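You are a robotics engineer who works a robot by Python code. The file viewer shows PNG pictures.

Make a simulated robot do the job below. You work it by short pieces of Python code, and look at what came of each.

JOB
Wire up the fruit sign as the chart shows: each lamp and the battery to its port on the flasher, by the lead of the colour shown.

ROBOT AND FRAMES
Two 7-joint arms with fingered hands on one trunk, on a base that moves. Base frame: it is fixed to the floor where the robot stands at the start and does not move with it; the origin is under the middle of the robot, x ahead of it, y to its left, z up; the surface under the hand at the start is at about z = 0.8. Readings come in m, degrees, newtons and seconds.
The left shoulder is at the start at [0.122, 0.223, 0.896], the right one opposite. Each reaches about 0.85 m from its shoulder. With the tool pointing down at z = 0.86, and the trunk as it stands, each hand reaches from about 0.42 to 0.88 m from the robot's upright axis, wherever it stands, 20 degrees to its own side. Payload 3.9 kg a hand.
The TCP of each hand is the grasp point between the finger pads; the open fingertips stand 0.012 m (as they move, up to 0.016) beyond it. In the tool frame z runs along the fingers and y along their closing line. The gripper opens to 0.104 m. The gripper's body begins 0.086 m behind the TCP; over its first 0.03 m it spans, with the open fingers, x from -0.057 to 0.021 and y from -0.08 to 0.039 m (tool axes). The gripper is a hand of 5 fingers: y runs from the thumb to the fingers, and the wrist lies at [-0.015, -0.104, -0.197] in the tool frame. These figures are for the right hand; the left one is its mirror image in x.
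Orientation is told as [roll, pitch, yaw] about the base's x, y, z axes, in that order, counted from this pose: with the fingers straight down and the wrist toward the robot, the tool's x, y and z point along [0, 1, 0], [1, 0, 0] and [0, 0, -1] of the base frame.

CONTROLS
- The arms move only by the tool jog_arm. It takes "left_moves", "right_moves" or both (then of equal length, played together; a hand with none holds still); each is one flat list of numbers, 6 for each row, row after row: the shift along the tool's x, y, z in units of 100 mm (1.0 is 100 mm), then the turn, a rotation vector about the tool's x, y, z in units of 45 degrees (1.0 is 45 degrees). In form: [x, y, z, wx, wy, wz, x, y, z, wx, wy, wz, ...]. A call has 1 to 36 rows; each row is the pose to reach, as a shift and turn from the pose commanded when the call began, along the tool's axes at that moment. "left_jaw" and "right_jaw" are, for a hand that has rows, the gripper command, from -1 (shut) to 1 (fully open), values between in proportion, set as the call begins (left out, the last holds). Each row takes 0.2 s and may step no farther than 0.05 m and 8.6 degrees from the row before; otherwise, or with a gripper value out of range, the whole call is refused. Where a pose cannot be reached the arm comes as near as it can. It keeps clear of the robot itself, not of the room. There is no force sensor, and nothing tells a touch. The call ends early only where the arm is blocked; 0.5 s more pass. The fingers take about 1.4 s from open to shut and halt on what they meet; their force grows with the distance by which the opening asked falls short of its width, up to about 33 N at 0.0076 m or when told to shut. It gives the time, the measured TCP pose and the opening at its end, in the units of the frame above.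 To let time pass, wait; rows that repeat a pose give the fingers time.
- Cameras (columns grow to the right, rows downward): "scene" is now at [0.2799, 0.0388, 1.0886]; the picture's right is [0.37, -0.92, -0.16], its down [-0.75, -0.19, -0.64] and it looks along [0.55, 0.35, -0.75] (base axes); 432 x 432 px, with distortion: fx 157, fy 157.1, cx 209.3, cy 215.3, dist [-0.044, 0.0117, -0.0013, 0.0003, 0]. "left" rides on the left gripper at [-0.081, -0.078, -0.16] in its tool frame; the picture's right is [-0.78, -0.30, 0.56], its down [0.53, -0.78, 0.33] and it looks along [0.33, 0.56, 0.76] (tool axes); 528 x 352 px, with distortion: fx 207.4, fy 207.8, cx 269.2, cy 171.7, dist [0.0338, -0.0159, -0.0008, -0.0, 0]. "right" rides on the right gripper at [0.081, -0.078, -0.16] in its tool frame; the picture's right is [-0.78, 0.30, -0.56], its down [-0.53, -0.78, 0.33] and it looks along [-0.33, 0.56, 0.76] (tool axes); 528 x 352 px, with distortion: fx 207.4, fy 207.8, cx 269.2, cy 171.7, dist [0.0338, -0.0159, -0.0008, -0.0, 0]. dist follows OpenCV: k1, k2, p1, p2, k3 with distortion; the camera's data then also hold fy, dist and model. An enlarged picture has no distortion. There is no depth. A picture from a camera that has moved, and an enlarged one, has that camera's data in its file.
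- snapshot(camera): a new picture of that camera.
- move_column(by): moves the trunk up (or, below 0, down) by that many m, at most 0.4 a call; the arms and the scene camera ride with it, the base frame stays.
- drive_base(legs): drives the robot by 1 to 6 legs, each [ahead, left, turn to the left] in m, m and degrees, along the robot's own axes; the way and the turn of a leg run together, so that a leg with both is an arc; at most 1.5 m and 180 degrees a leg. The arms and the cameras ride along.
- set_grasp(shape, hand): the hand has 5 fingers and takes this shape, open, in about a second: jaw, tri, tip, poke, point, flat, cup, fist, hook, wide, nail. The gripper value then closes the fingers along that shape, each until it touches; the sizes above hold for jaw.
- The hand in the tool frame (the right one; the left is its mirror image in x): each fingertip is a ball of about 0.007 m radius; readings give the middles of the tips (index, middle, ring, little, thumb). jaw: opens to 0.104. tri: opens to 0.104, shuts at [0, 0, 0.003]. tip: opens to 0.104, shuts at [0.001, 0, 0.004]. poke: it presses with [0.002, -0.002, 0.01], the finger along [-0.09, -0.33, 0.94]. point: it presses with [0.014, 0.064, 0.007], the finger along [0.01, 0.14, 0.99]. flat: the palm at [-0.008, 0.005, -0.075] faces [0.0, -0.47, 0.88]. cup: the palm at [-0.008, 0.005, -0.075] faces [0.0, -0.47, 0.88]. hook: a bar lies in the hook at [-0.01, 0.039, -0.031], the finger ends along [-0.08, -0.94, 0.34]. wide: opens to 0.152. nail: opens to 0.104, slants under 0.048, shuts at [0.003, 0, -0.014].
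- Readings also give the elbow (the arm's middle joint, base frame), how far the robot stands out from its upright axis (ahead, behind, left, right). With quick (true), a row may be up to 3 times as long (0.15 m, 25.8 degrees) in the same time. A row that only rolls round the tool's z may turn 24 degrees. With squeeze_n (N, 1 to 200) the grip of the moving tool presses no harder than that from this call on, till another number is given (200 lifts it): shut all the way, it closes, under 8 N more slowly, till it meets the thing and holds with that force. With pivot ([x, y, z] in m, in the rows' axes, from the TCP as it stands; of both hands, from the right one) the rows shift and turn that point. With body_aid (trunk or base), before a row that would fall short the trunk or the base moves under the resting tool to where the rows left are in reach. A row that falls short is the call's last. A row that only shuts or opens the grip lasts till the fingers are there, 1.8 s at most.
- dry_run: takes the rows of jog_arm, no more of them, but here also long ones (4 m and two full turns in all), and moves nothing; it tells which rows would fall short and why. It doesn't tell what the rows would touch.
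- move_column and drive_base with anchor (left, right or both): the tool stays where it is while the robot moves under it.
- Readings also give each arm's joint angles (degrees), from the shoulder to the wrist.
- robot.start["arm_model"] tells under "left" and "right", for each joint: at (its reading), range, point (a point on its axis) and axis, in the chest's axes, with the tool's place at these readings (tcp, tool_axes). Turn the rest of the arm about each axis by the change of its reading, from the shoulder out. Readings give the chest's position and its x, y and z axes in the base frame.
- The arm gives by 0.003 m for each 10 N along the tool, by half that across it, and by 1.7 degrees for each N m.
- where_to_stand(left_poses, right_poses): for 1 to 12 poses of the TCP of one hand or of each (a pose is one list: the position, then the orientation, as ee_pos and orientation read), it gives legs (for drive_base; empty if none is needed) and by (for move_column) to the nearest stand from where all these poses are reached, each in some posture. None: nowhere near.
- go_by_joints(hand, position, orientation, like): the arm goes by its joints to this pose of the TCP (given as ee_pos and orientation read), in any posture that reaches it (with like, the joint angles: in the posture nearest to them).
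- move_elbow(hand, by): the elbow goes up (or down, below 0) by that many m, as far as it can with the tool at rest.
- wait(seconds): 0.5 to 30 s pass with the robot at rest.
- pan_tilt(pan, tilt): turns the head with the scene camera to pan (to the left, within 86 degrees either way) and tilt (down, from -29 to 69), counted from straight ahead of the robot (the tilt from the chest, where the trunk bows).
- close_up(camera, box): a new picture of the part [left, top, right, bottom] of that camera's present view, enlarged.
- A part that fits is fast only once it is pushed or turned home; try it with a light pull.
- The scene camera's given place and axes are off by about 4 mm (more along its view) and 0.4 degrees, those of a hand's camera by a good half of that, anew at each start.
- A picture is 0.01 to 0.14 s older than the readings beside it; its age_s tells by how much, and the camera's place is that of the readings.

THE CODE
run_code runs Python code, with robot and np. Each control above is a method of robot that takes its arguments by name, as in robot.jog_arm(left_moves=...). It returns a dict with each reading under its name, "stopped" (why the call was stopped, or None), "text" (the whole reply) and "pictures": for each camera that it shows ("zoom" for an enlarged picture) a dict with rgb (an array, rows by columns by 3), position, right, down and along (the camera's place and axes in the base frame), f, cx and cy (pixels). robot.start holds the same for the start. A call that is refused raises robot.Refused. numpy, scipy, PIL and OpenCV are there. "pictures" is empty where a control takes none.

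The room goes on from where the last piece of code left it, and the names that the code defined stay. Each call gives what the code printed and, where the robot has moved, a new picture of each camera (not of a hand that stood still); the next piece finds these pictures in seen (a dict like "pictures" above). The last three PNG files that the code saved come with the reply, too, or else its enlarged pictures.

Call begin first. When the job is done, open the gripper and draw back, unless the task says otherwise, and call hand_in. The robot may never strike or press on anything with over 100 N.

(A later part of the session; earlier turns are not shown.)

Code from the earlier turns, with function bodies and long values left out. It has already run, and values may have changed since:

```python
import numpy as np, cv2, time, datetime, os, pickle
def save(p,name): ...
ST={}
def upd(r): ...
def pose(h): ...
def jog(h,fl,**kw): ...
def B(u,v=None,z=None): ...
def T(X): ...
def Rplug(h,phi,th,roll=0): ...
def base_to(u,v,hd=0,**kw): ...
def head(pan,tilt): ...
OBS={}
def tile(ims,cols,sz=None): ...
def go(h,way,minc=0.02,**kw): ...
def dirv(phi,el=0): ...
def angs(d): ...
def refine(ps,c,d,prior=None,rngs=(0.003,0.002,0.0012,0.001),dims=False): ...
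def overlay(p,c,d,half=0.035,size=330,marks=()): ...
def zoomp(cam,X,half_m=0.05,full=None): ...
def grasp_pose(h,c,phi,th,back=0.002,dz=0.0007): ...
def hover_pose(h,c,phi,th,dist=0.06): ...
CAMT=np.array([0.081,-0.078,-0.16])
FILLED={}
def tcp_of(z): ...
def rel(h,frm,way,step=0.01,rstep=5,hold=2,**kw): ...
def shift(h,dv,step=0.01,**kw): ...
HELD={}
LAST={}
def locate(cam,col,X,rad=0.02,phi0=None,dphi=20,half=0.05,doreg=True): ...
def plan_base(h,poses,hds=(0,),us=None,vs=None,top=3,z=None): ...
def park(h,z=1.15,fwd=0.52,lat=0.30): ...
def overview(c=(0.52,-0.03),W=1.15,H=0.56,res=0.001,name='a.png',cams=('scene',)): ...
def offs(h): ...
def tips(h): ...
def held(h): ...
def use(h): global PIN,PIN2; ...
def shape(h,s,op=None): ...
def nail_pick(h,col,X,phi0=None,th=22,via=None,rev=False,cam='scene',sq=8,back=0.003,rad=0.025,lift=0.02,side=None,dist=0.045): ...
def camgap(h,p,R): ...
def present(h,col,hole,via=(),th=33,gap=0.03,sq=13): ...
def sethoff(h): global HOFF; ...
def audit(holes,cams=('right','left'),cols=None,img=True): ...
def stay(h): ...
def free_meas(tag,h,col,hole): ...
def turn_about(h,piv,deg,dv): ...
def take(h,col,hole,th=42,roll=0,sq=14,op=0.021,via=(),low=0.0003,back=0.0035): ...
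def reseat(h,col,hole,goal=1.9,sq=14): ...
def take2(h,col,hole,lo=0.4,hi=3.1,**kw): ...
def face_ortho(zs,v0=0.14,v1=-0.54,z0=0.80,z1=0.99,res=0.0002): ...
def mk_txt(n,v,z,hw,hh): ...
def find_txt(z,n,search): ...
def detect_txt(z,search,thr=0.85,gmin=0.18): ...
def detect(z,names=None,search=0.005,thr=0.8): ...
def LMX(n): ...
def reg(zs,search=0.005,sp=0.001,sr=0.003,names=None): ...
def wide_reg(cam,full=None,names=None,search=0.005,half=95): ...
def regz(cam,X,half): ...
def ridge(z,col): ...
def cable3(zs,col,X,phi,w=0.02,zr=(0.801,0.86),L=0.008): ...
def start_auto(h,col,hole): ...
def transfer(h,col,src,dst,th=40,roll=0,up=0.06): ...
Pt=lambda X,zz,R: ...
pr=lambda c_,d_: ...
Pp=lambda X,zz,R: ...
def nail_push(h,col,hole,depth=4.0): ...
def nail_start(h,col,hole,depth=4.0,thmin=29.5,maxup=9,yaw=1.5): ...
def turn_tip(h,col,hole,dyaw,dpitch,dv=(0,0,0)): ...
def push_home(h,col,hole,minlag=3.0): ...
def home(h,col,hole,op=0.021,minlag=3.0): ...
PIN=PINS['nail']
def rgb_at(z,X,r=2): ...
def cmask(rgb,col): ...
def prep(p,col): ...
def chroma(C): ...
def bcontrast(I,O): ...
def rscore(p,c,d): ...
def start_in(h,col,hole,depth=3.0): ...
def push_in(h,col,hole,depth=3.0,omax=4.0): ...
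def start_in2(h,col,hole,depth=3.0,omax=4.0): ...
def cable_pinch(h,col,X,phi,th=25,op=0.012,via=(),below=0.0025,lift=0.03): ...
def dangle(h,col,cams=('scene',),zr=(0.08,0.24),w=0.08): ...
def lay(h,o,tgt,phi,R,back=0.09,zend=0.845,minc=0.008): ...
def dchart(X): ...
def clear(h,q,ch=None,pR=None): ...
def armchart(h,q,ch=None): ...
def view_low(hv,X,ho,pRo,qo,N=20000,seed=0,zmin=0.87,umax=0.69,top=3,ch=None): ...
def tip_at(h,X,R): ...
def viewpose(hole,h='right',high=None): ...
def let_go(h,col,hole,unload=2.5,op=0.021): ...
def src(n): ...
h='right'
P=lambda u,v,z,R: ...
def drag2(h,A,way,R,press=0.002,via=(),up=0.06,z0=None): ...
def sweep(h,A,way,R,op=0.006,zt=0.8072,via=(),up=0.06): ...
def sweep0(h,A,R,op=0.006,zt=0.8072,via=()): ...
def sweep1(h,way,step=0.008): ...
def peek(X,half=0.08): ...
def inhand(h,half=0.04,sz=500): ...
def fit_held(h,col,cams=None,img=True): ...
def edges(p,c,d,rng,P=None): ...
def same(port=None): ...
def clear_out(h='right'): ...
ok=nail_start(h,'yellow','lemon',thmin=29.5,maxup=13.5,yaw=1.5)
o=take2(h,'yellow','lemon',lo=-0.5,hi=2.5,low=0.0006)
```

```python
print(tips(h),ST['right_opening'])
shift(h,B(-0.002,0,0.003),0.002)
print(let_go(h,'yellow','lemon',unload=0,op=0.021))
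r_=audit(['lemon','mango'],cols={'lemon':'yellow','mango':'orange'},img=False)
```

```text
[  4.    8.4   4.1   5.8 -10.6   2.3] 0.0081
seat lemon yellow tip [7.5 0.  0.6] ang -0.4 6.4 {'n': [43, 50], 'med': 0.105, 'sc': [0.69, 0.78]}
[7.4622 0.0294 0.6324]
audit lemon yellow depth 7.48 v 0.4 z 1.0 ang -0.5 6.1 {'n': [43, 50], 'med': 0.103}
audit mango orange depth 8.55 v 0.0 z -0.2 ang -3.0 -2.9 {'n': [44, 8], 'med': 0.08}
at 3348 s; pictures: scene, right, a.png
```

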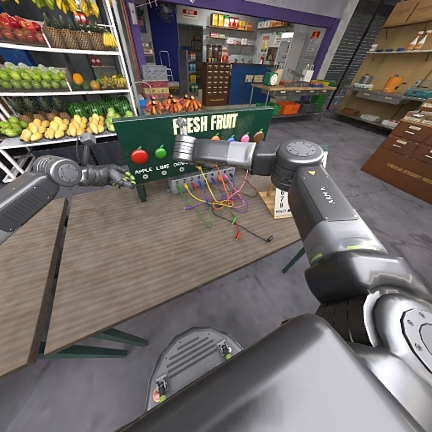

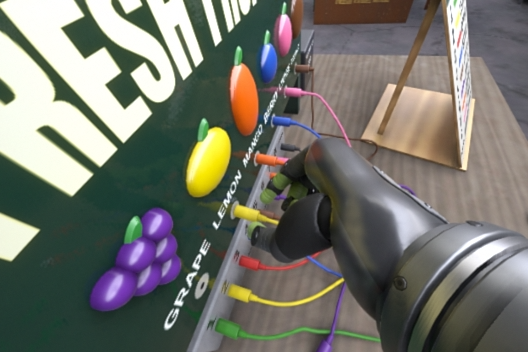

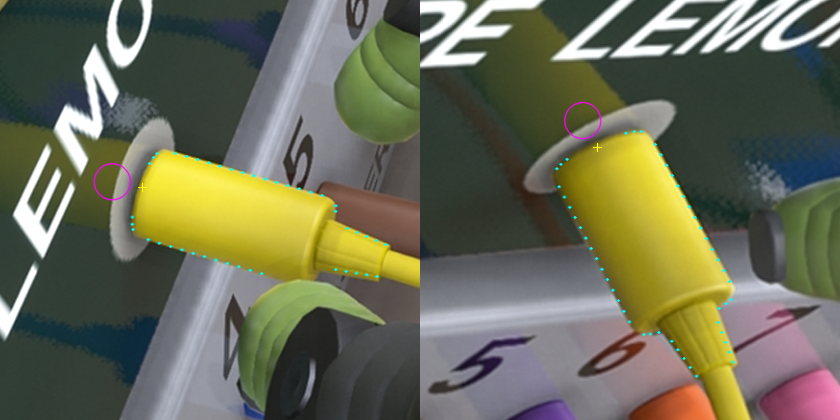

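```python
o=take2(h,'yellow','lemon',lo=0.7,hi=2.7,low=0.0011); print(o,tips(h))
print(home(h,'yellow','lemon',minlag=4.0))
```

```text
seat lemon yellow tip [7.4 0.  0.6] ang -0.5 6.4 {'n': [44, 50], 'med': 0.1, 'sc': [0.74, 0.78]}
regrasp err [ 1.2973 -0.1669  0.2151] 8
regrasp err [ 0.4486 -0.7751  0.3833]
held tip [7.6 0.6 1.4] ang 1.6 6.9 hold (1.6, 2.9, 35.2) n [28, 13] med 0.09 reg [11, 21] op 7.6
(1.6, 2.9, 35.2) [  1.5  10.6   3.9  -0.4 -12.6   2.9]
push 0.5 tip [7.6 0.4 1.2] ang -0.2 4.5 hold (1.5, 3.1, 37.5) n [28, 12] med 0.09 reg [10, 21] op 7.5
push 2.0 tip [7.7 0.2 0.7] ang -0.3 2.1 hold (1.4, 2.5, 39.8) n [28, 12] med 0.10 reg [10, 21] op 7.5
push 2.0 tip [7.7 0.8 1.5] ang 2.4 3.8 hold (1.1, 2.0, 38.0) n [26, 13] med 0.09 reg [8, 21] op 7.5
push 2.0 tip [8.1 0.4 0.7] ang 2.8 0.8 hold (1.2, 1.4, 40.9) n [26, 12] med 0.06 reg [7, 21] op 7.5
push 1.5 tip [8.5 0.7 1.4] ang 3.2 3.8 hold (1.2, 1.0, 37.9) n [27, 12] med 0.08 reg [9, 21] op 8.2
push 1.5 tip [8.6 0.6 1.3] ang 2.7 3.7 hold (1.0, 0.2, 37.8) n [27, 12] med 0.08 reg [7, 21] op 8.4
lag 8.4
seat lemon yellow tip [8.7 0.1 0.6] ang 0.4 1.2 {'n': [46, 37], 'med': 0.07, 'sc': [0.74, 0.58]}
False
at 3366 s; pictures: scene, right, a.png
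```

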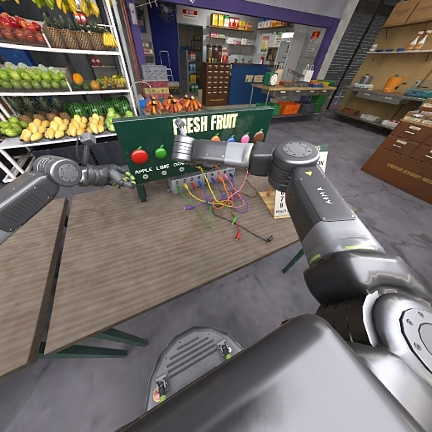

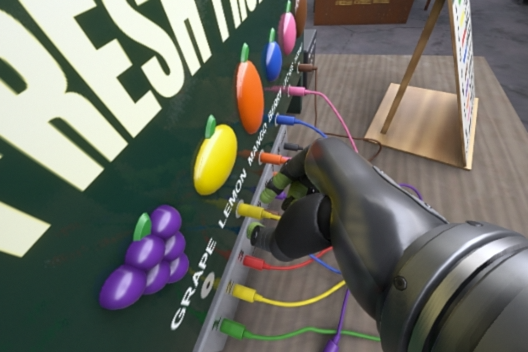

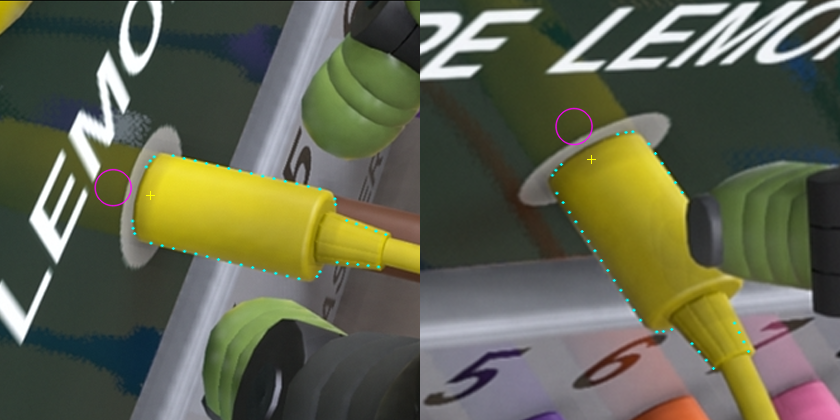

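```python
FILLED['lemon']='yellow'; same()
clear_out(); park('left',z=1.18); shape(h,'nail',0.028)
go(h,[(B(0.56,-0.10,0.99),Rplug(h,65,25))],minc=0.005); upd(robot.wait(seconds=0.5))
save(cv2.resize(zoomp('right',B(0.59,-0.10,0.81),0.11)['rgb'],None,fx=1.8,fy=1.8),'a.png')
save(cv2.resize(zoomp('left',B(0.58,-0.17,0.83),0.13)['rgb'],None,fx=1.8,fy=1.8),'b.png')
```

```text
at 3380 s; pictures: scene, right, left, a.png, b.png
```

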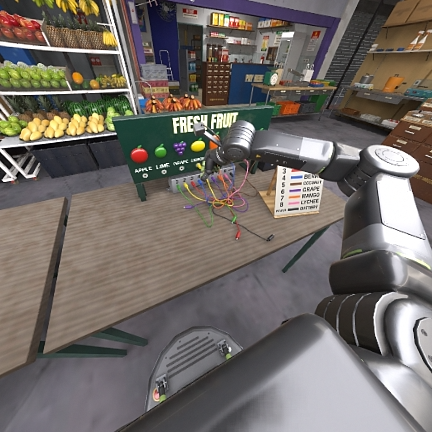

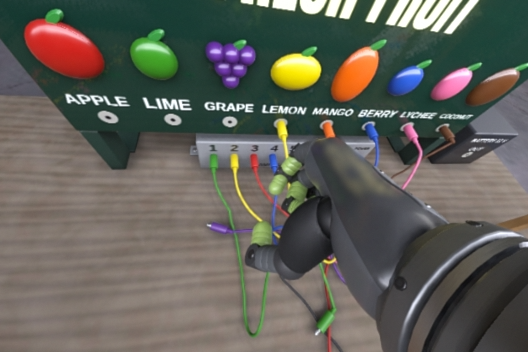

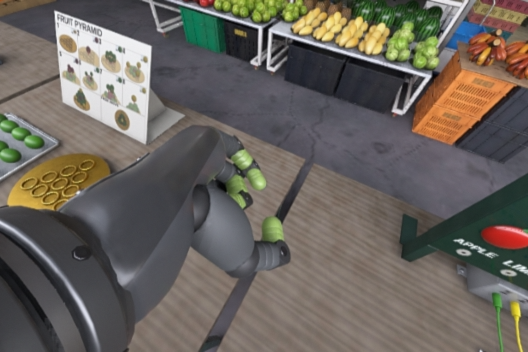

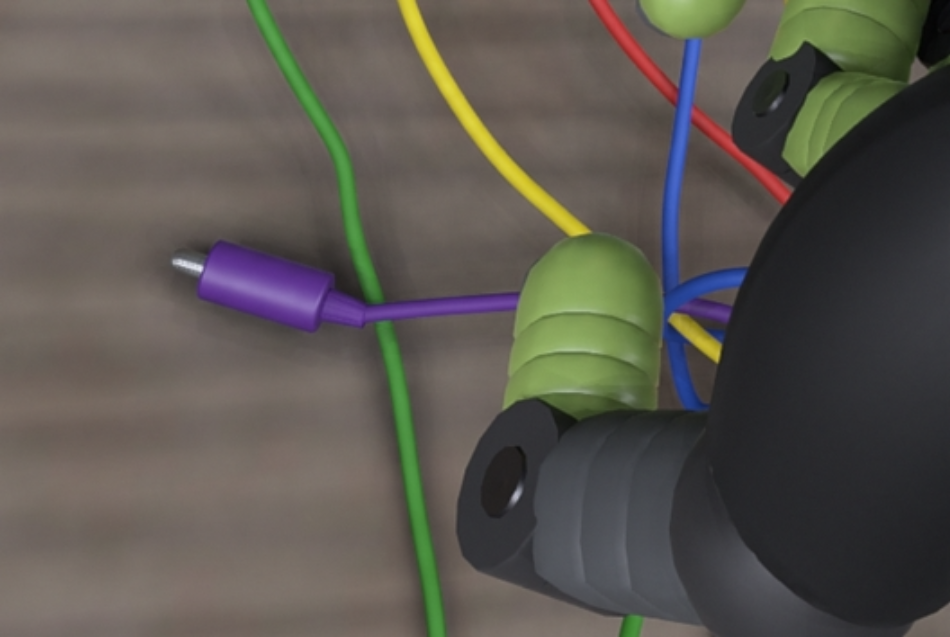

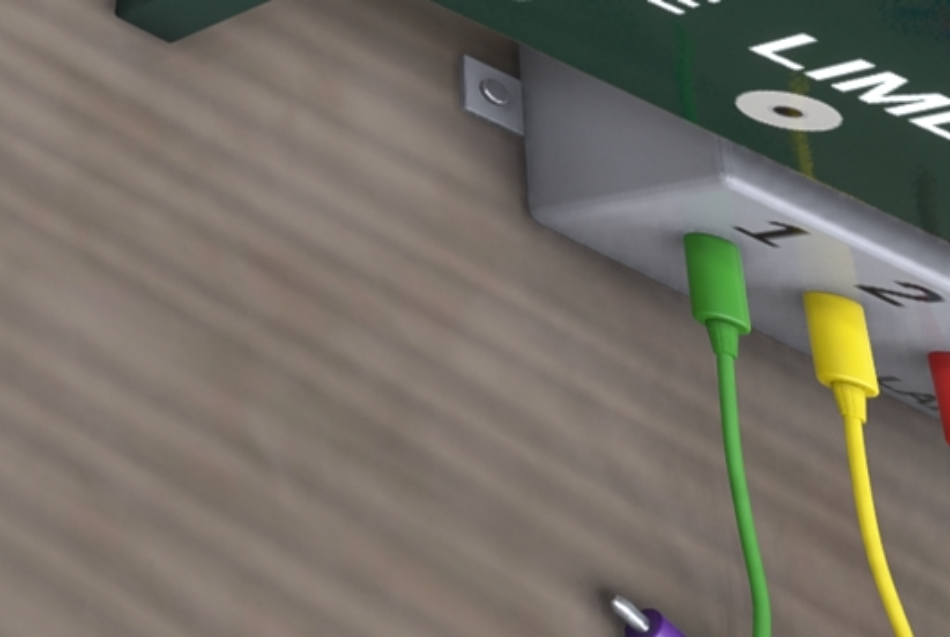

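```python
c,d,z,inf=locate('right','purple',B(0.605,-0.045,0.807),0.02,72); ph=angs(d)[0]
ok=nail_pick(h,'purple',c,phi0=ph,cam='none',th=22,back=0.0045,via=[(c+B(-0.015,0,0.12),Rplug(h,ph,22))],dist=0.04)
jog(h,[0]*18,jaw=-1,squeeze_n=12); print(held(h),tips(h),offs(h))
```

```text
locate right purple [ 0.6036 -0.0542] 68.4 {'n': [48], 'med': 0.112, 'sc': [0.76], 'blob': 1, 'reg': 13}
locate right purple [ 0.6037 -0.0547] 69.5 {'n': [50], 'med': 0.148, 'sc': [0.8], 'blob': 1, 'reg': 7}
locate right purple [ 0.6023 -0.0539] 68.7 {'n': [49], 'med': 0.134, 'sc': [0.76], 'blob': 1, 'reg': 6}
picked 0.0102 [  3.2  11.9 -13.9   2.5 -12.  -15.3]
True [  3.2  11.9 -13.9   3.  -10.7 -14.8] (-2.2, 3.6, 22.0)
at 3391 s; pictures: scene, right, a.png
```

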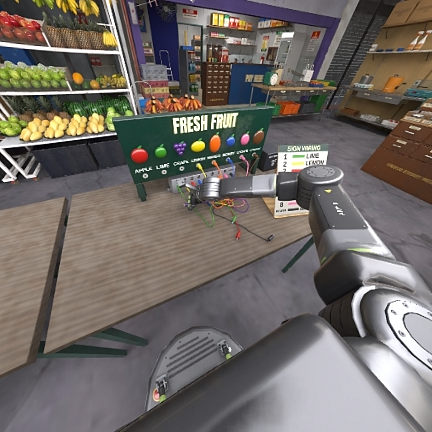

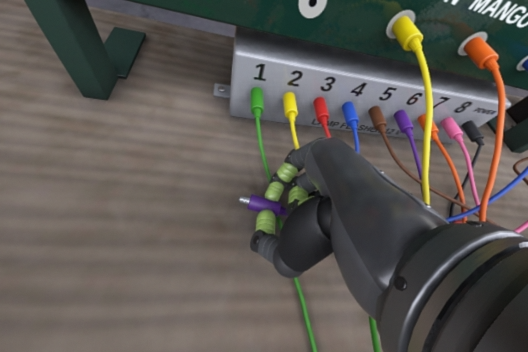

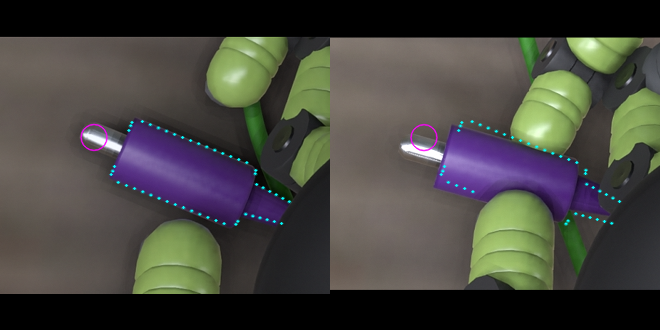

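```python
fit_held(h,'purple',img=False)
go(h,[(B(0.612,-0.01,0.84),Rplug(h,75,24)),(B(0.62,0.045,0.87),Rplug(h,75,28))],step=0.007,rstep=4,minc=0.005); upd(robot.wait(seconds=0.5))
print(held(h)); fit_held(h,'purple')
save(cv2.resize(zoomp('scene',B(0.58,-0.17,0.85),0.19)['rgb'],(800,800)),'a.png')
```

```text
held fit (-1.5, 5.1, 24.6) [73.8 -2.6] {'n': [36], 'med': 0.048}
True
held fit (-0.7, 5.4, 26.2) [78.3  1.9] {'n': [37], 'med': 0.077}
at 3396 s; pictures: scene, right, b.png, a.png
```

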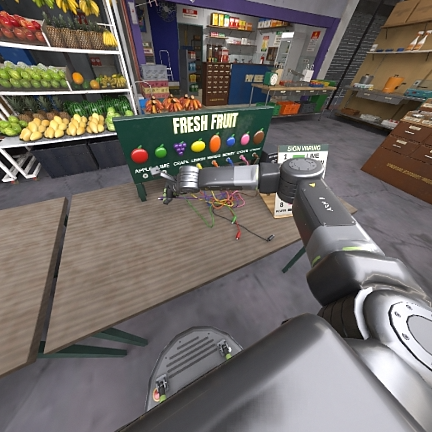

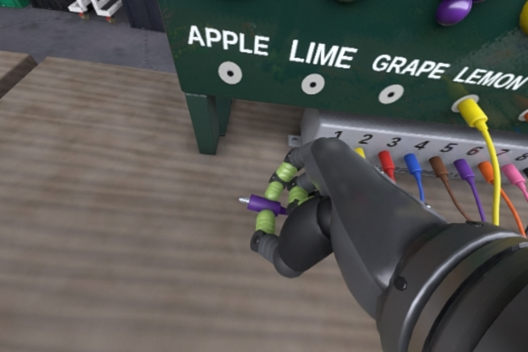

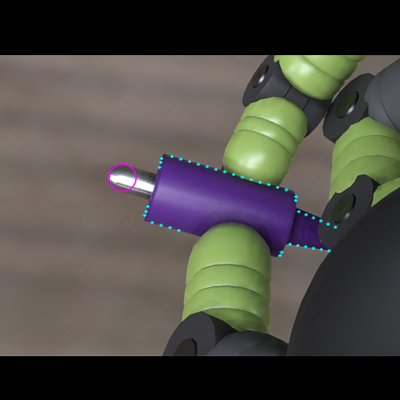

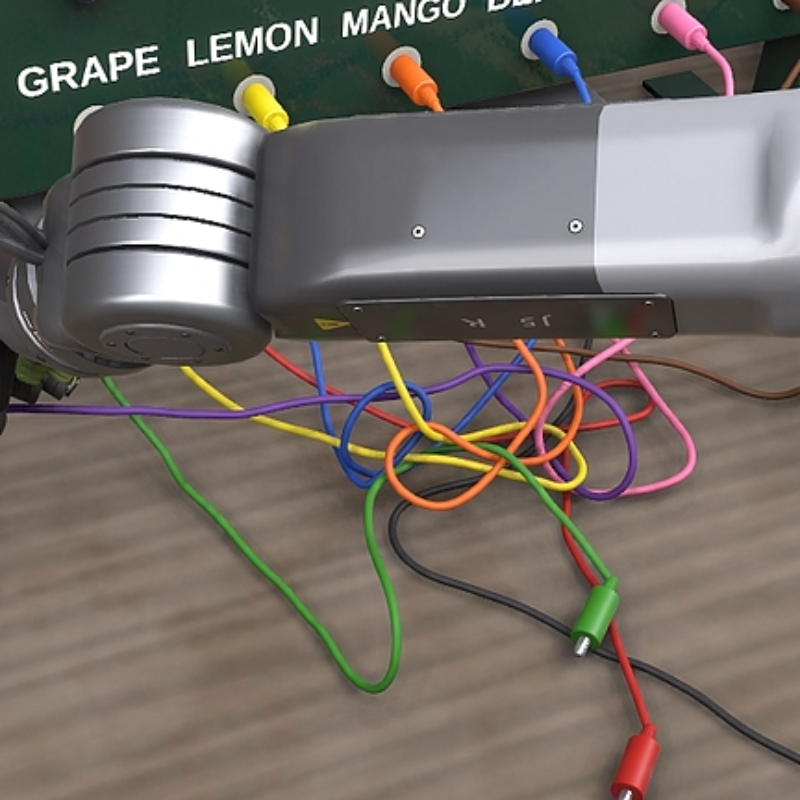

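```python
go(h,[(B(0.625,0.0,0.94),Rplug(h,45,30)),(B(0.64,-0.05,0.96),Rplug(h,10,31))],step=0.01,rstep=4,minc=0.005)
base_to(-0.02,0.21,0,anchor='right'); print(held(h)); same('p6')
print(T(viewpose('grape',h)[0]))
present(h,'purple','grape',via=[],th=31)
```

```text
True
[0.645  0.1808 1.0453]
first tip [-30.4  -3.5   1.8] ang 4.1 10.5 hold (-0.9, 5.0, 20.4) n [35, 21] med 0.08 reg [9, 20] op 9.7
second tip [-30.4  -3.5   1.8] ang 4.1 10.4 hold (-0.9, 5.0, 20.5) n [35, 21] med 0.07 reg [9, 20] op 9.7
at 3408 s; pictures: scene, right, left, a.png
```

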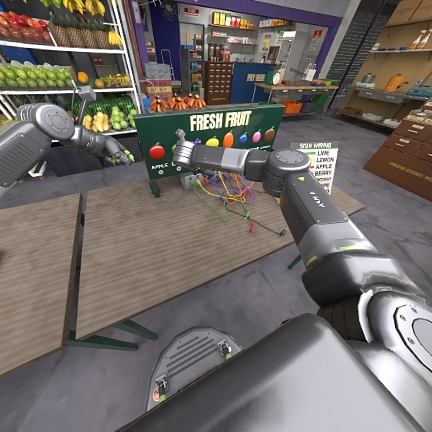

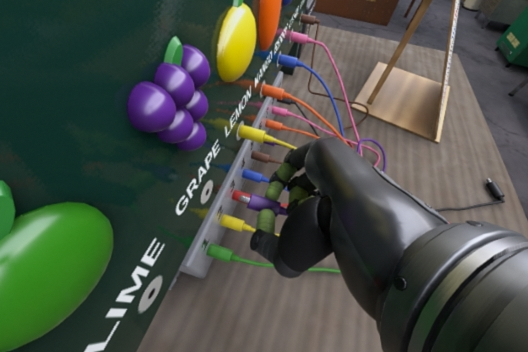

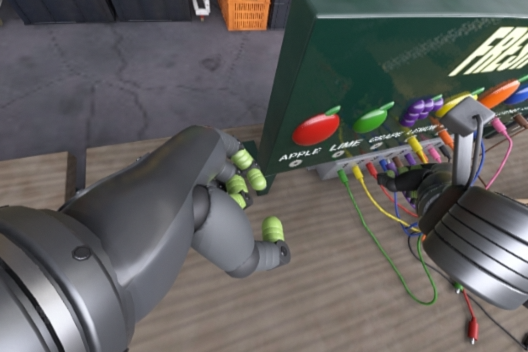

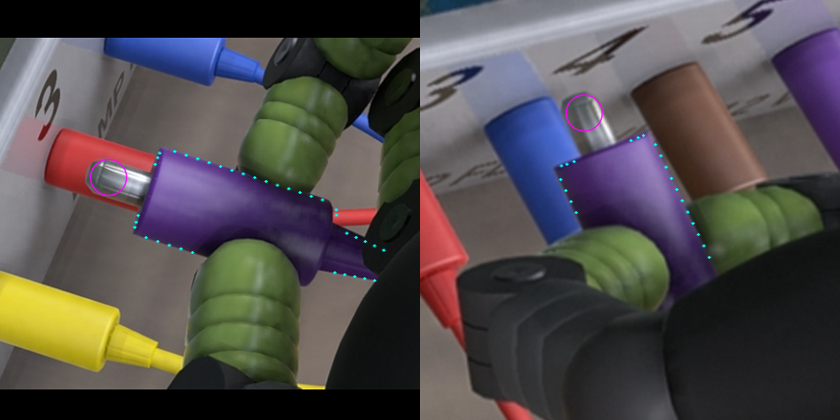

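```python
print({k:(round(-E[:,3][np.argmax(E[:,2])],3),round(E[:,3][np.argmin(E[:,0])],3)) for k,E in OBS.items() if k in('lamps','mango','sign','lime','apple')})
p,R=pose(h); print(T(p+R@CAMT))
ok=nail_start(h,'purple','grape',thmin=29.5,maxup=13.5,yaw=2.5); print(ok)
if ok: print(let_go(h,'purple','grape',unload=2.0,op=0.024))
```

```text
{'sign': (np.float64(1.19), np.float64(0.729)), 'lamps': (np.float64(1.06), np.float64(0.708)), 'mango': (np.float64(1.095), np.float64(0.708))}
[ 0.6656 -0.0002  1.0984]
lean 29.5 camera gap at start 0.0381
near tip [-7.4  1.9  0.6] ang 1.9 7.9 hold (-0.8, 5.2, 22.0) n [34, 18] med 0.07 reg [6, 19] op 9.7
servo tip [-1.1  0.1  0.5] ang 3.2 10.7 hold (-1.2, 5.1, 19.0) n [35, 17] med 0.08 reg [5, 17] op 9.7
push 1.4 tip [-0.1 -0.3  0.1] ang 3.7 9.3 hold (-1.4, 4.9, 20.4) n [35, 16] med 0.08 reg [5, 17] op 9.7
push 1.4 tip [ 0.6 -0.2  0.2] ang 4.2 9.8 hold (-1.6, 4.5, 19.9) n [35, 16] med 0.07 reg [5, 16] op 9.7
push 1.4 tip [1.3 0.1 0.5] ang 4.2 10.9 hold (-0.9, 4.5, 18.8) n [35, 16] med 0.07 reg [5, 15] op 9.8
push 1.7 tip [2.2 0.2 0.7] ang 2.8 7.7 hold (-1.2, 4.4, 22.0) n [34, 16] med 0.10 reg [4, 15] op 9.5
push 1.7 tip [3.3 0.2 1.1] ang 3.7 7.7 hold (-1.6, 3.4, 22.0) n [32, 14] med 0.12 reg [1, 15] op 9.4
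push 1.7 tip [3.6 0.4 1.4] ang 4.3 7.7 hold (-0.6, 2.5, 21.9) n [31, 13] med 0.10 reg [1, 14] op 9.4
push 1.7 tip [3.6 2.1 3.5] ang 6.2 9.2 hold (-0.1, 1.8, 20.3) n [30, 13] med 0.11 reg [1, 14] op 9.5
push 1.7 tip [3.5 0.5 1. ] ang 1.0 -0.1 hold (0.7, 0.3, 29.8) n [27, 10] med 0.12 reg [0, 14] op 9.7
Traceback (most recent call last):
  File "code345", line 3, in <module>
    ok=nail_start(h,'purple','grape',thmin=29.5,maxup=13.5,yaw=2.5); print(ok)
  File "code212", line 16, in nail_start
    return nail_push(h,col,hole,depth)
  File "code212", line 7, in nail_push
    e=push(h,col,hole,st,cv,cz); tot+=st
RuntimeError: poor fit
at 3417 s; pictures: scene, right, a.png
```

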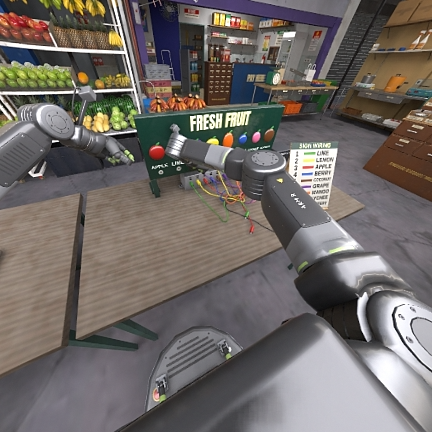

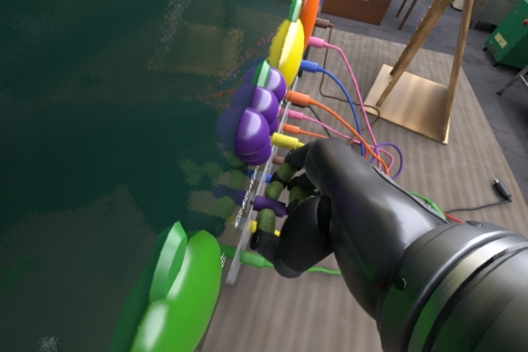

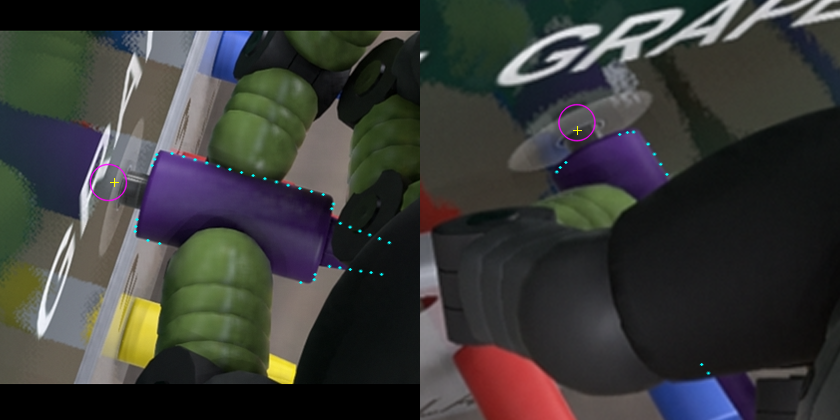

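```python
print(camgap(h,*pose(h)))
print(let_go(h,'purple','grape',unload=3.0,op=0.024))
```

```text
0.022746699724804087
seat grape purple tip [4.4 0.1 0.3] ang 2.7 3.4 {'n': [50, 21], 'med': 0.095, 'sc': [0.8, 0.3]}
[4.4026 0.08   0.2892]
at 3423 s; pictures: scene, right, a.png
```

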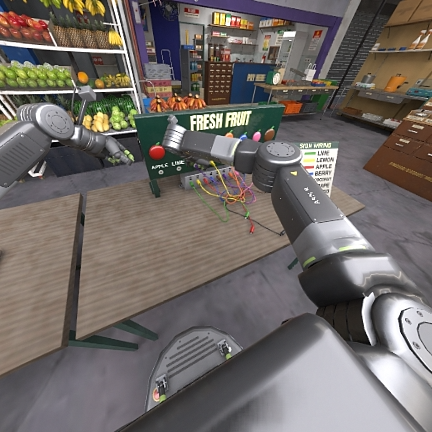

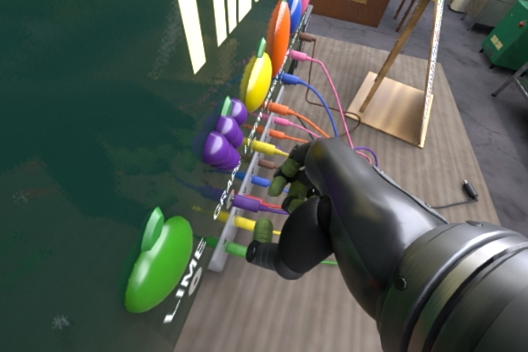

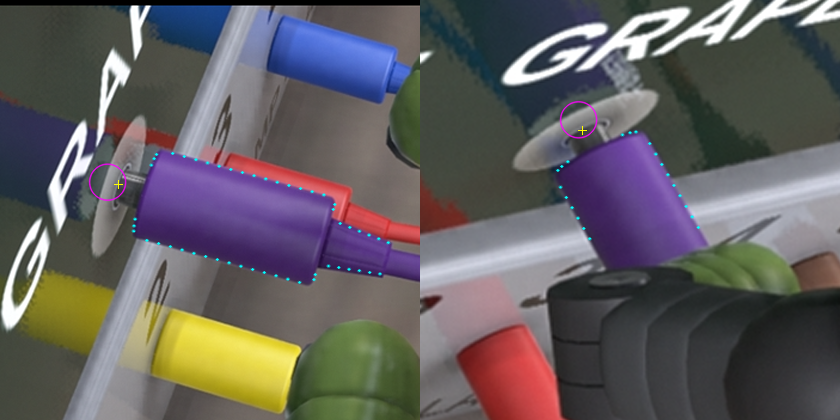

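```python
o=take2(h,'purple','grape',lo=0.3,hi=2.6,low=0.0008); print(o,tips(h))
print(home(h,'purple','grape'))
```

```text
seat grape purple tip [ 4.4 -0.   0.3] ang 2.5 3.8 {'n': [47, 45], 'med': 0.091, 'sc': [0.74, 0.7]}
regrasp err [-0.8597 -0.3641 -0.4344] 7
held tip [4.  0.4 0.5] ang 2.1 2.8 hold (1.9, 3.8, 39.0) n [32, 15] med 0.08 reg [10, 18] op 7.3
(1.9, 3.8, 39.0) [  1.    9.4   3.9  -0.4 -14.2   2.8]
push 2.0 tip [4.1 0.3 0.4] ang 6.7 0.5 hold (3.0, 4.3, 41.3) n [34, 15] med 0.10 reg [10, 17] op 8.0
push 2.0 tip [4.5 0.4 0.5] ang 6.0 1.3 hold (2.8, 3.9, 40.4) n [33, 14] med 0.08 reg [10, 17] op 8.0
push 2.0 tip [ 8.3 -0.  -0.4] ang 0.3 -1.4 hold (4.0, 5.0, 43.1) n [30, 13] med 0.08 reg [10, 17] op 8.1
push 1.5 tip [ 8.8  0.1 -0. ] ang 0.8 0.4 hold (3.8, 4.7, 41.3) n [31, 13] med 0.09 reg [8, 17] op 8.1
push 1.5 tip [8.8 0.3 0.3] ang 1.5 1.8 hold (3.3, 4.3, 39.8) n [30, 11] med 0.09 reg [8, 17] op 8.1
lag 4.2
seat grape purple tip [8.8 0.  0.3] ang 0.4 1.0 {'n': [46, 38], 'med': 0.096, 'sc': [0.71, 0.59]}
SEATED grape purple
True
at 3445 s; pictures: scene, right, left, a.png
```

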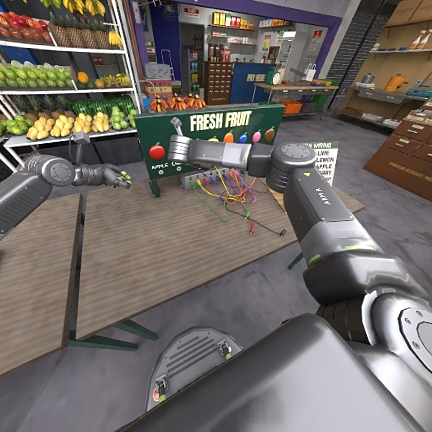

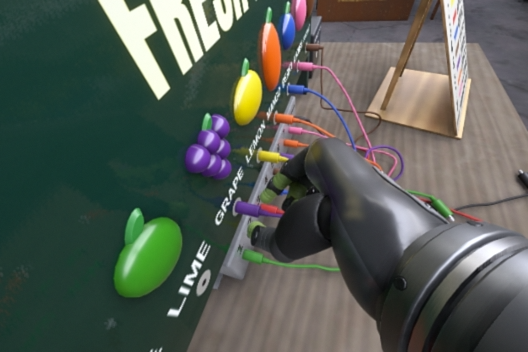

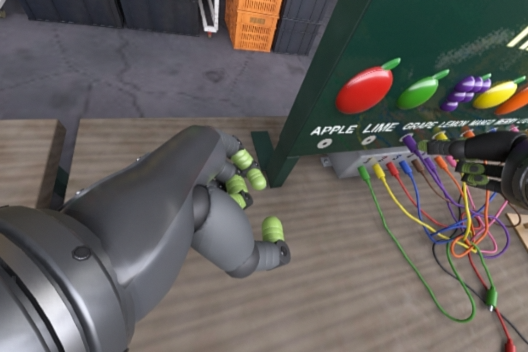

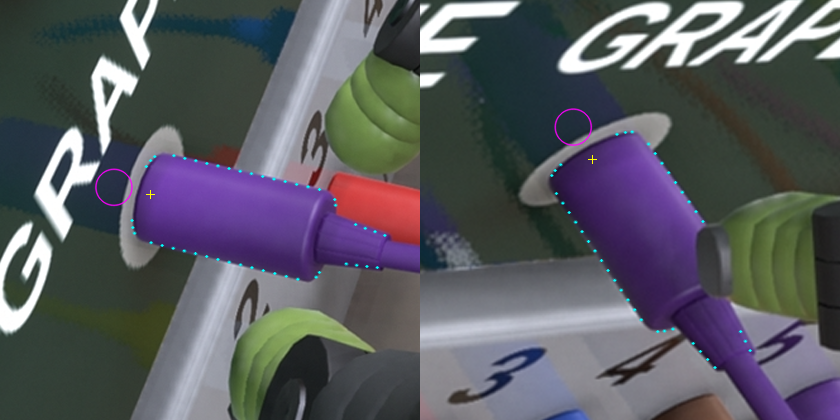

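```python
same(); clear_out(); park('left',z=1.19); park('right',z=1.2,lat=0.33)
base_to(-0.14,-0.06,0); head(-10,48)
ps=overview(c=(0.50,-0.17),W=0.56,H=0.46,res=0.0006)
z1=zoomp('scene',B(0.52,-0.2,0.82),0.13); save(cv2.resize(z1['rgb'],(1000,1000),interpolation=cv2.INTER_CUBIC),'b.png')
```

```text
at 3458 s; pictures: scene, right, left, a.png, b.png
```

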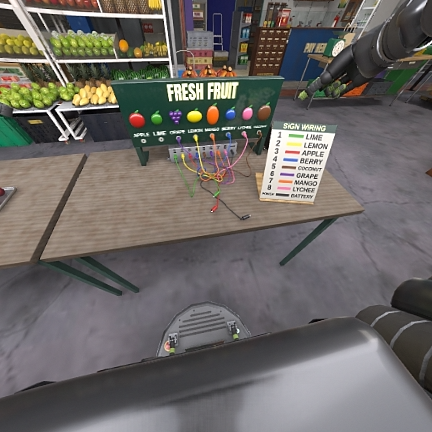

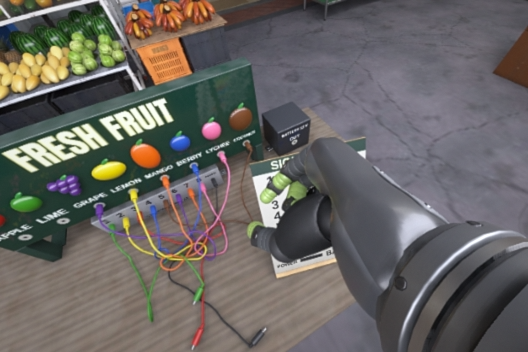

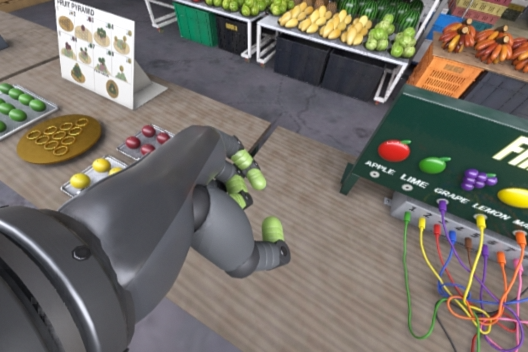

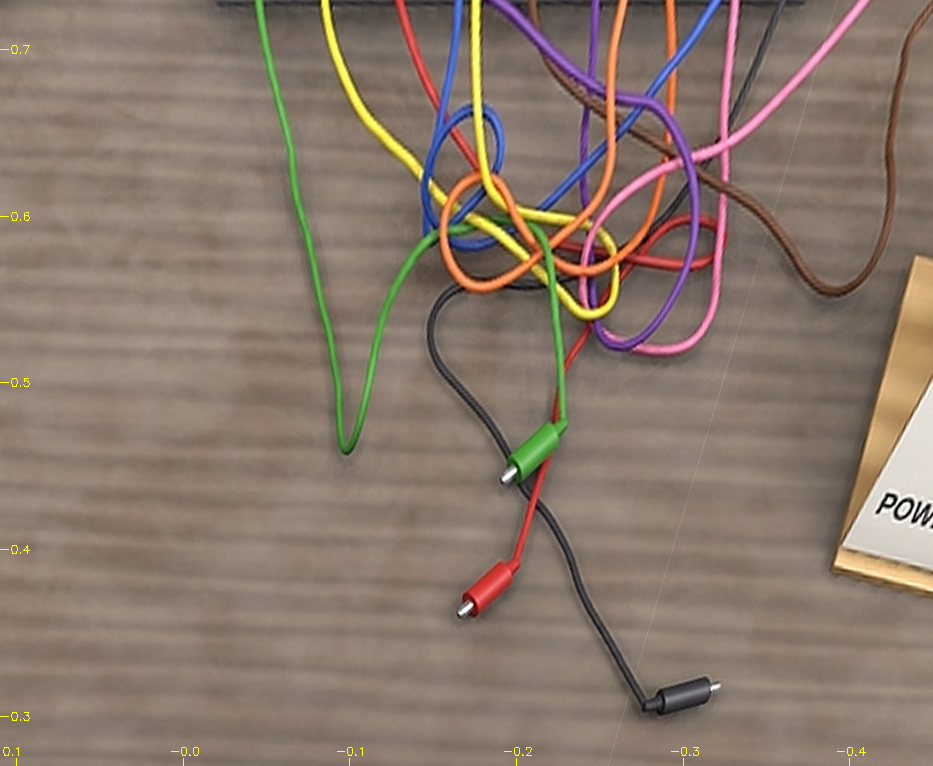

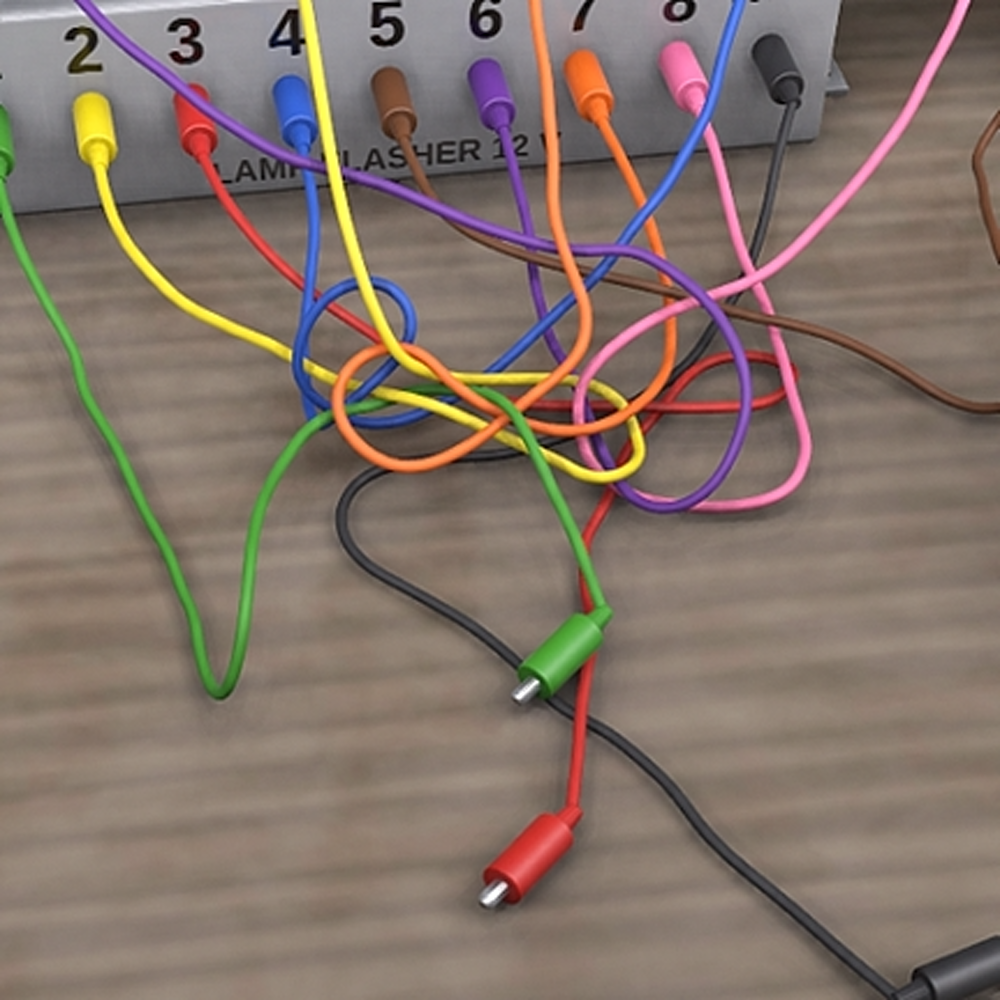

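```python
def fit3(col,X,phi,cams,half=0.04,zs=None,img=True):
    zs=zs or [prep(regz(cam,X,half),col) for cam in cams]; best=None
    for du in np.arange(-0.012,0.0121,0.003):
        for dv in np.arange(-0.012,0.0121,0.003):
            for dz in (-0.003,0,0.003):
                for a in (-12,0,12):
                    c=X+B(du,dv,dz); d=dirv(phi+a); sc=sum(rscore(z,c,d) for z in zs)
                    if best is None or sc>best[0]: best=(sc,c,d)
    c,d,inf=refine(zs,best[1],best[2]); print('fit3',col,T(c).round(4),np.round(angs(d),1),inf)
    if img: save(tile([overlay(z,c,d,0.04,420) for z in zs],len(zs)),'a.png')
    return c,d,zs
c,d,zs=fit3('green',B(0.452,-0.21,0.811),135,('scene','right','left'))
ph=angs(d)[0]
b=plan_base(h,[grasp_pose(h,c,ph,23),(c+B(0,0,0.1),Rplug(h,ph,23)),(B(0.36,-0.12,0.87),Rplug(h,125,25))],hds=(0,20),us=[-0.2,-0.14,-0.08],vs=[-0.35,-0.25,-0.15,-0.06],top=5)
```

```text
fit3 green [ 0.4509 -0.2078  0.8122] [131.   -3.6] {'n': [44, 49, 0], 'med': 0.12}
  base (np.float64(1.32), (-0.08, -0.25, 20.0), 26, (0.026, 'fore', 'chart'), array([  94.,   52., -111.,  101.,  -97.,   27., -142.]))
  base (np.float64(1.27), (-0.08, -0.35, 20.0), 33, (0.026, 'fore', 'chart'), array([  97.,   35., -114.,   92., -103.,   25., -126.]))
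  base (np.float64(1.19), (-0.14, -0.35, 20.0), 20, (0.026, 'fore', 'chart'), array([  90.,   33., -104.,   77.,  -85.,   30., -152.]))
  base (np.float64(1.11), (-0.08, -0.35, 0.0), 16, (0.026, 'fore', 'chart'), array([  89.,    7., -103.,   69.,  -83.,   33., -156.]))
  base (np.float64(0.82), (-0.08, -0.25, 0.0), 9, (0.026, 'fore', 'chart'), array([  88.,   23., -101.,   80.,  -81.,   34., -163.]))
at 3458 s; pictures: a.png
```

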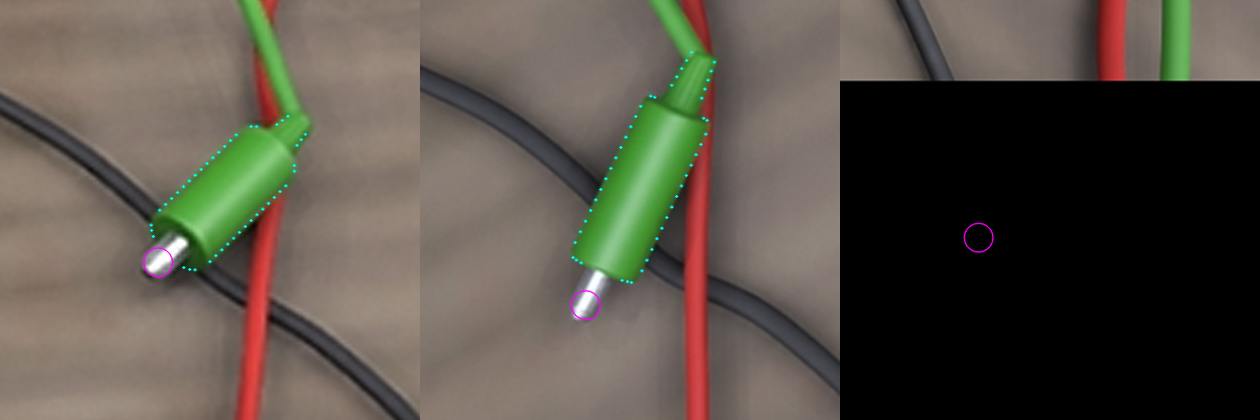

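```python
cg,dg=c,d
for th in (17,12):
    print(th); b=plan_base(h,[grasp_pose(h,cg,ph,th),hover_pose(h,cg,ph,th,0.04),(cg+B(-0.01,0.02,0.1),Rplug(h,ph-10,th)),(B(0.37,-0.12,0.87),Rplug(h,120,25))],hds=(10,20,30),us=[-0.14,-0.08],vs=[-0.3,-0.22,-0.14],top=3)
```

```text
17
  base (np.float64(1.71), (-0.08, -0.3, 10.0), 31, (0.044, 'fore', 'chart'), array([  98.,   27., -114.,   89., -100.,   28., -135.]))
  base (np.float64(1.69), (-0.08, -0.22, 20.0), 23, (0.044, 'fore', 'chart'), array([  95.,   56., -110.,  105., -106.,   31., -138.]))
  base (np.float64(1.66), (-0.14, -0.3, 20.0), 22, (0.044, 'fore', 'chart'), array([  94.,   39., -108.,   85.,  -94.,   31., -146.]))
12
  base (np.float64(2.04), (-0.08, -0.22, 10.0), 27, (0.059, 'fore', 'chart'), array([  98.,   39., -113.,   98., -105.,   31., -138.]))
  base (np.float64(2.01), (-0.08, -0.3, 10.0), 33, (0.059, 'fore', 'chart'), array([  98.,   26., -114.,   91., -108.,   32., -129.]))
  base (np.float64(1.99), (-0.08, -0.22, 20.0), 23, (0.059, 'fore', 'chart'), array([  96.,   55., -110.,  107., -114.,   35., -132.]))
at 3458 s; pictures: none, as the robot has not moved
```

```python
base_to(-0.08,-0.27,10); head(0,52)
shape(h,'nail',0.026); sethoff(h); use(h); th=17
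hp=hover_pose(h,cg,ph,th,0.04)
go(h,[(B(0.42,-0.30,1.15),Rplug(h,80,25)),(B(0.43,-0.20,0.98),Rplug(h,120,th)),hp],minc=0.008); upd(robot.wait(seconds=0.5))
z=prep(regz(h,cg,0.04),'green'); c,d,inf=refine([z],cg,dg,lambda c,d:[(c[2]-cg[2])/0.0005]); print(T(c),angs(d),inf)
save(overlay(z,c,d,0.045,500),'a.png'); print(armchart(h,np.array(ST['right_joint angles'])))
```

```text
[ 0.4514 -0.2084  0.8126] (np.float64(129.76805579117786), np.float64(-6.025989303408032)) {'n': [49], 'med': 0.067}
{'upper': 0.103, 'fore': 0.054, 'wrist': 0.049, 'wrist2': 0.045, 'palm': 0.069, 'cam': 0.168}
at 3471 s; pictures: scene, right, left, a.png
```

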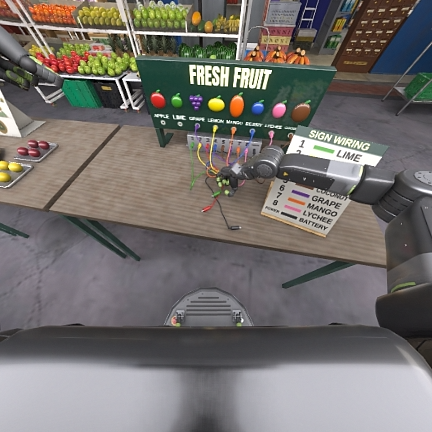

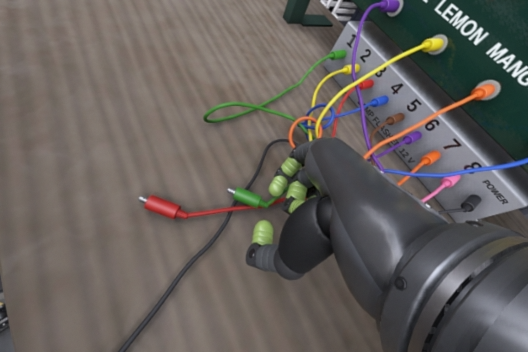

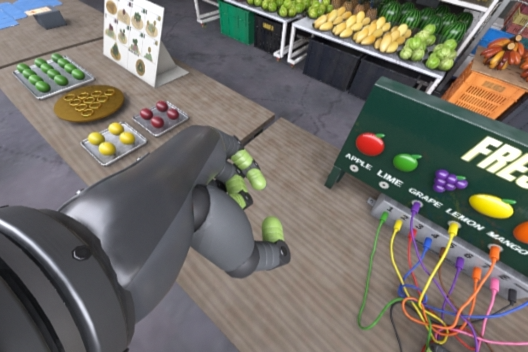

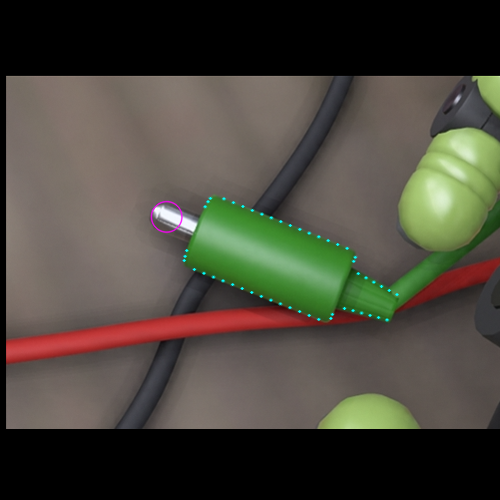

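```python
def pick3(h,col,c,d,z,th,back=0.0042,dz=0.0,lift=0.02,sq=8):
    ph=angs(d)[0]; R=Rplug(h,ph,th); G=lambda c,d:c-d*back+[0,0,dz]-R@PIN; cur=tcp_of(z); g=G(c,d)
    rel(h,cur,[(g+[0,0,0.028],R),(g+[0,0,0.009],R)],step=0.01)
    z=prep(regz(h,c,0.035),col); c2,d2,inf=refine([z],c,d,lambda cc,dd:[(cc[2]-c[2])/0.0005,(dd[2]-d[2])/0.03]); print(T(c2-c)*1000,inf)
    if inf['n'][0]>=14 and inf['med']<0.3 and np.linalg.norm(c2-c)<0.005: c,d=c2,d2
    g=G(c,d); cur=tcp_of(z); ims=[overlay(z,c,d,0.035,400)]
    rel(h,cur,[(g+[0,0,0.006],R),(g,R)],step=0.004); jog(h,[0]*6*7,jaw=-1,squeeze_n=sq); t=np.array(ST[h+'_fingertips']); ym=(t[0,1]+t[4,1])/2
    HELD[h]=(R.T@(c-g-[0,0,0.001])+[0,ym,0],R.T@d); LAST['col']=col; shift(h,[0,0,lift],0.008,hold=1); jog(h,[0]*18,jaw=-1,squeeze_n=12)
    print('picked',ST[h+'_opening'],tips(h),held(h)); ims.append(inhand(h,0.035,400)); save(tile(ims,2),'a.png'); return held(h)
ok=pick3(h,'green',c,d,z,17,dz=-0.0005)
```

```text
[-1.8649  0.0531  0.073 ] {'n': [42], 'med': 0.077}
picked 0.0063 [  4.6   9.2 -12.8   2.8 -13.3 -15.4] True
at 3478 s; pictures: scene, right, a.png
```

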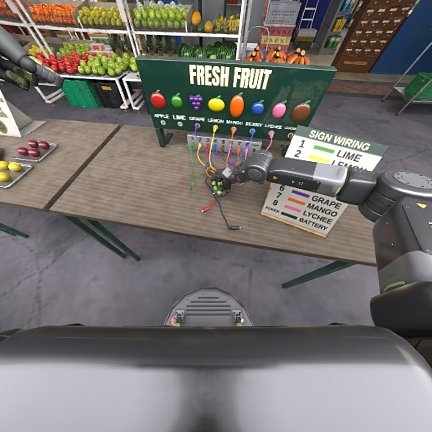

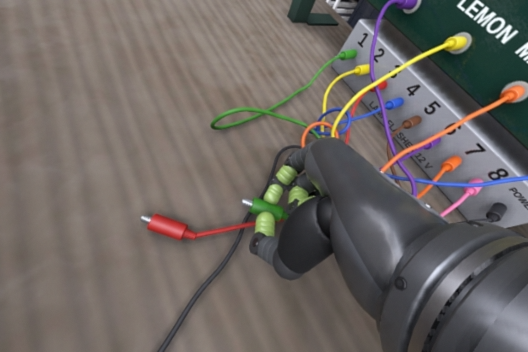

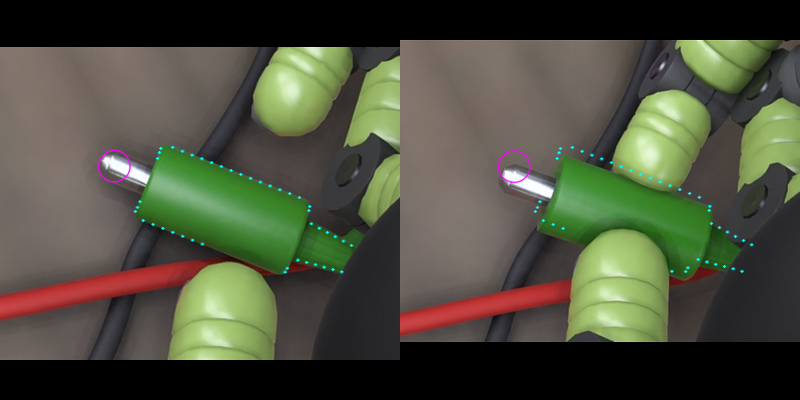

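```python
fit_held(h,'green',img=False)
go(h,[(B(0.43,-0.18,0.85),Rplug(h,128,22)),(B(0.385,-0.135,0.855),Rplug(h,125,25))],step=0.006,rstep=4,minc=0.005); upd(robot.wait(seconds=0.5))
print(held(h)); fit_held(h,'green',img=False)
save(tile([zoomp('left',B(0.55,-0.16,0.83),0.13)['rgb'],zoomp('scene',B(0.55,-0.16,0.83),0.15)['rgb']],2),'a.png')
```

```text
held fit (-1.9, 2.4, 23.4) [131.5  -6.5] {'n': [36], 'med': 0.141}
True
held fit (-1.7, 2.0, 30.4) [122.9  -5.3] {'n': [34], 'med': 0.08}
at 3483 s; pictures: scene, right, a.png
```

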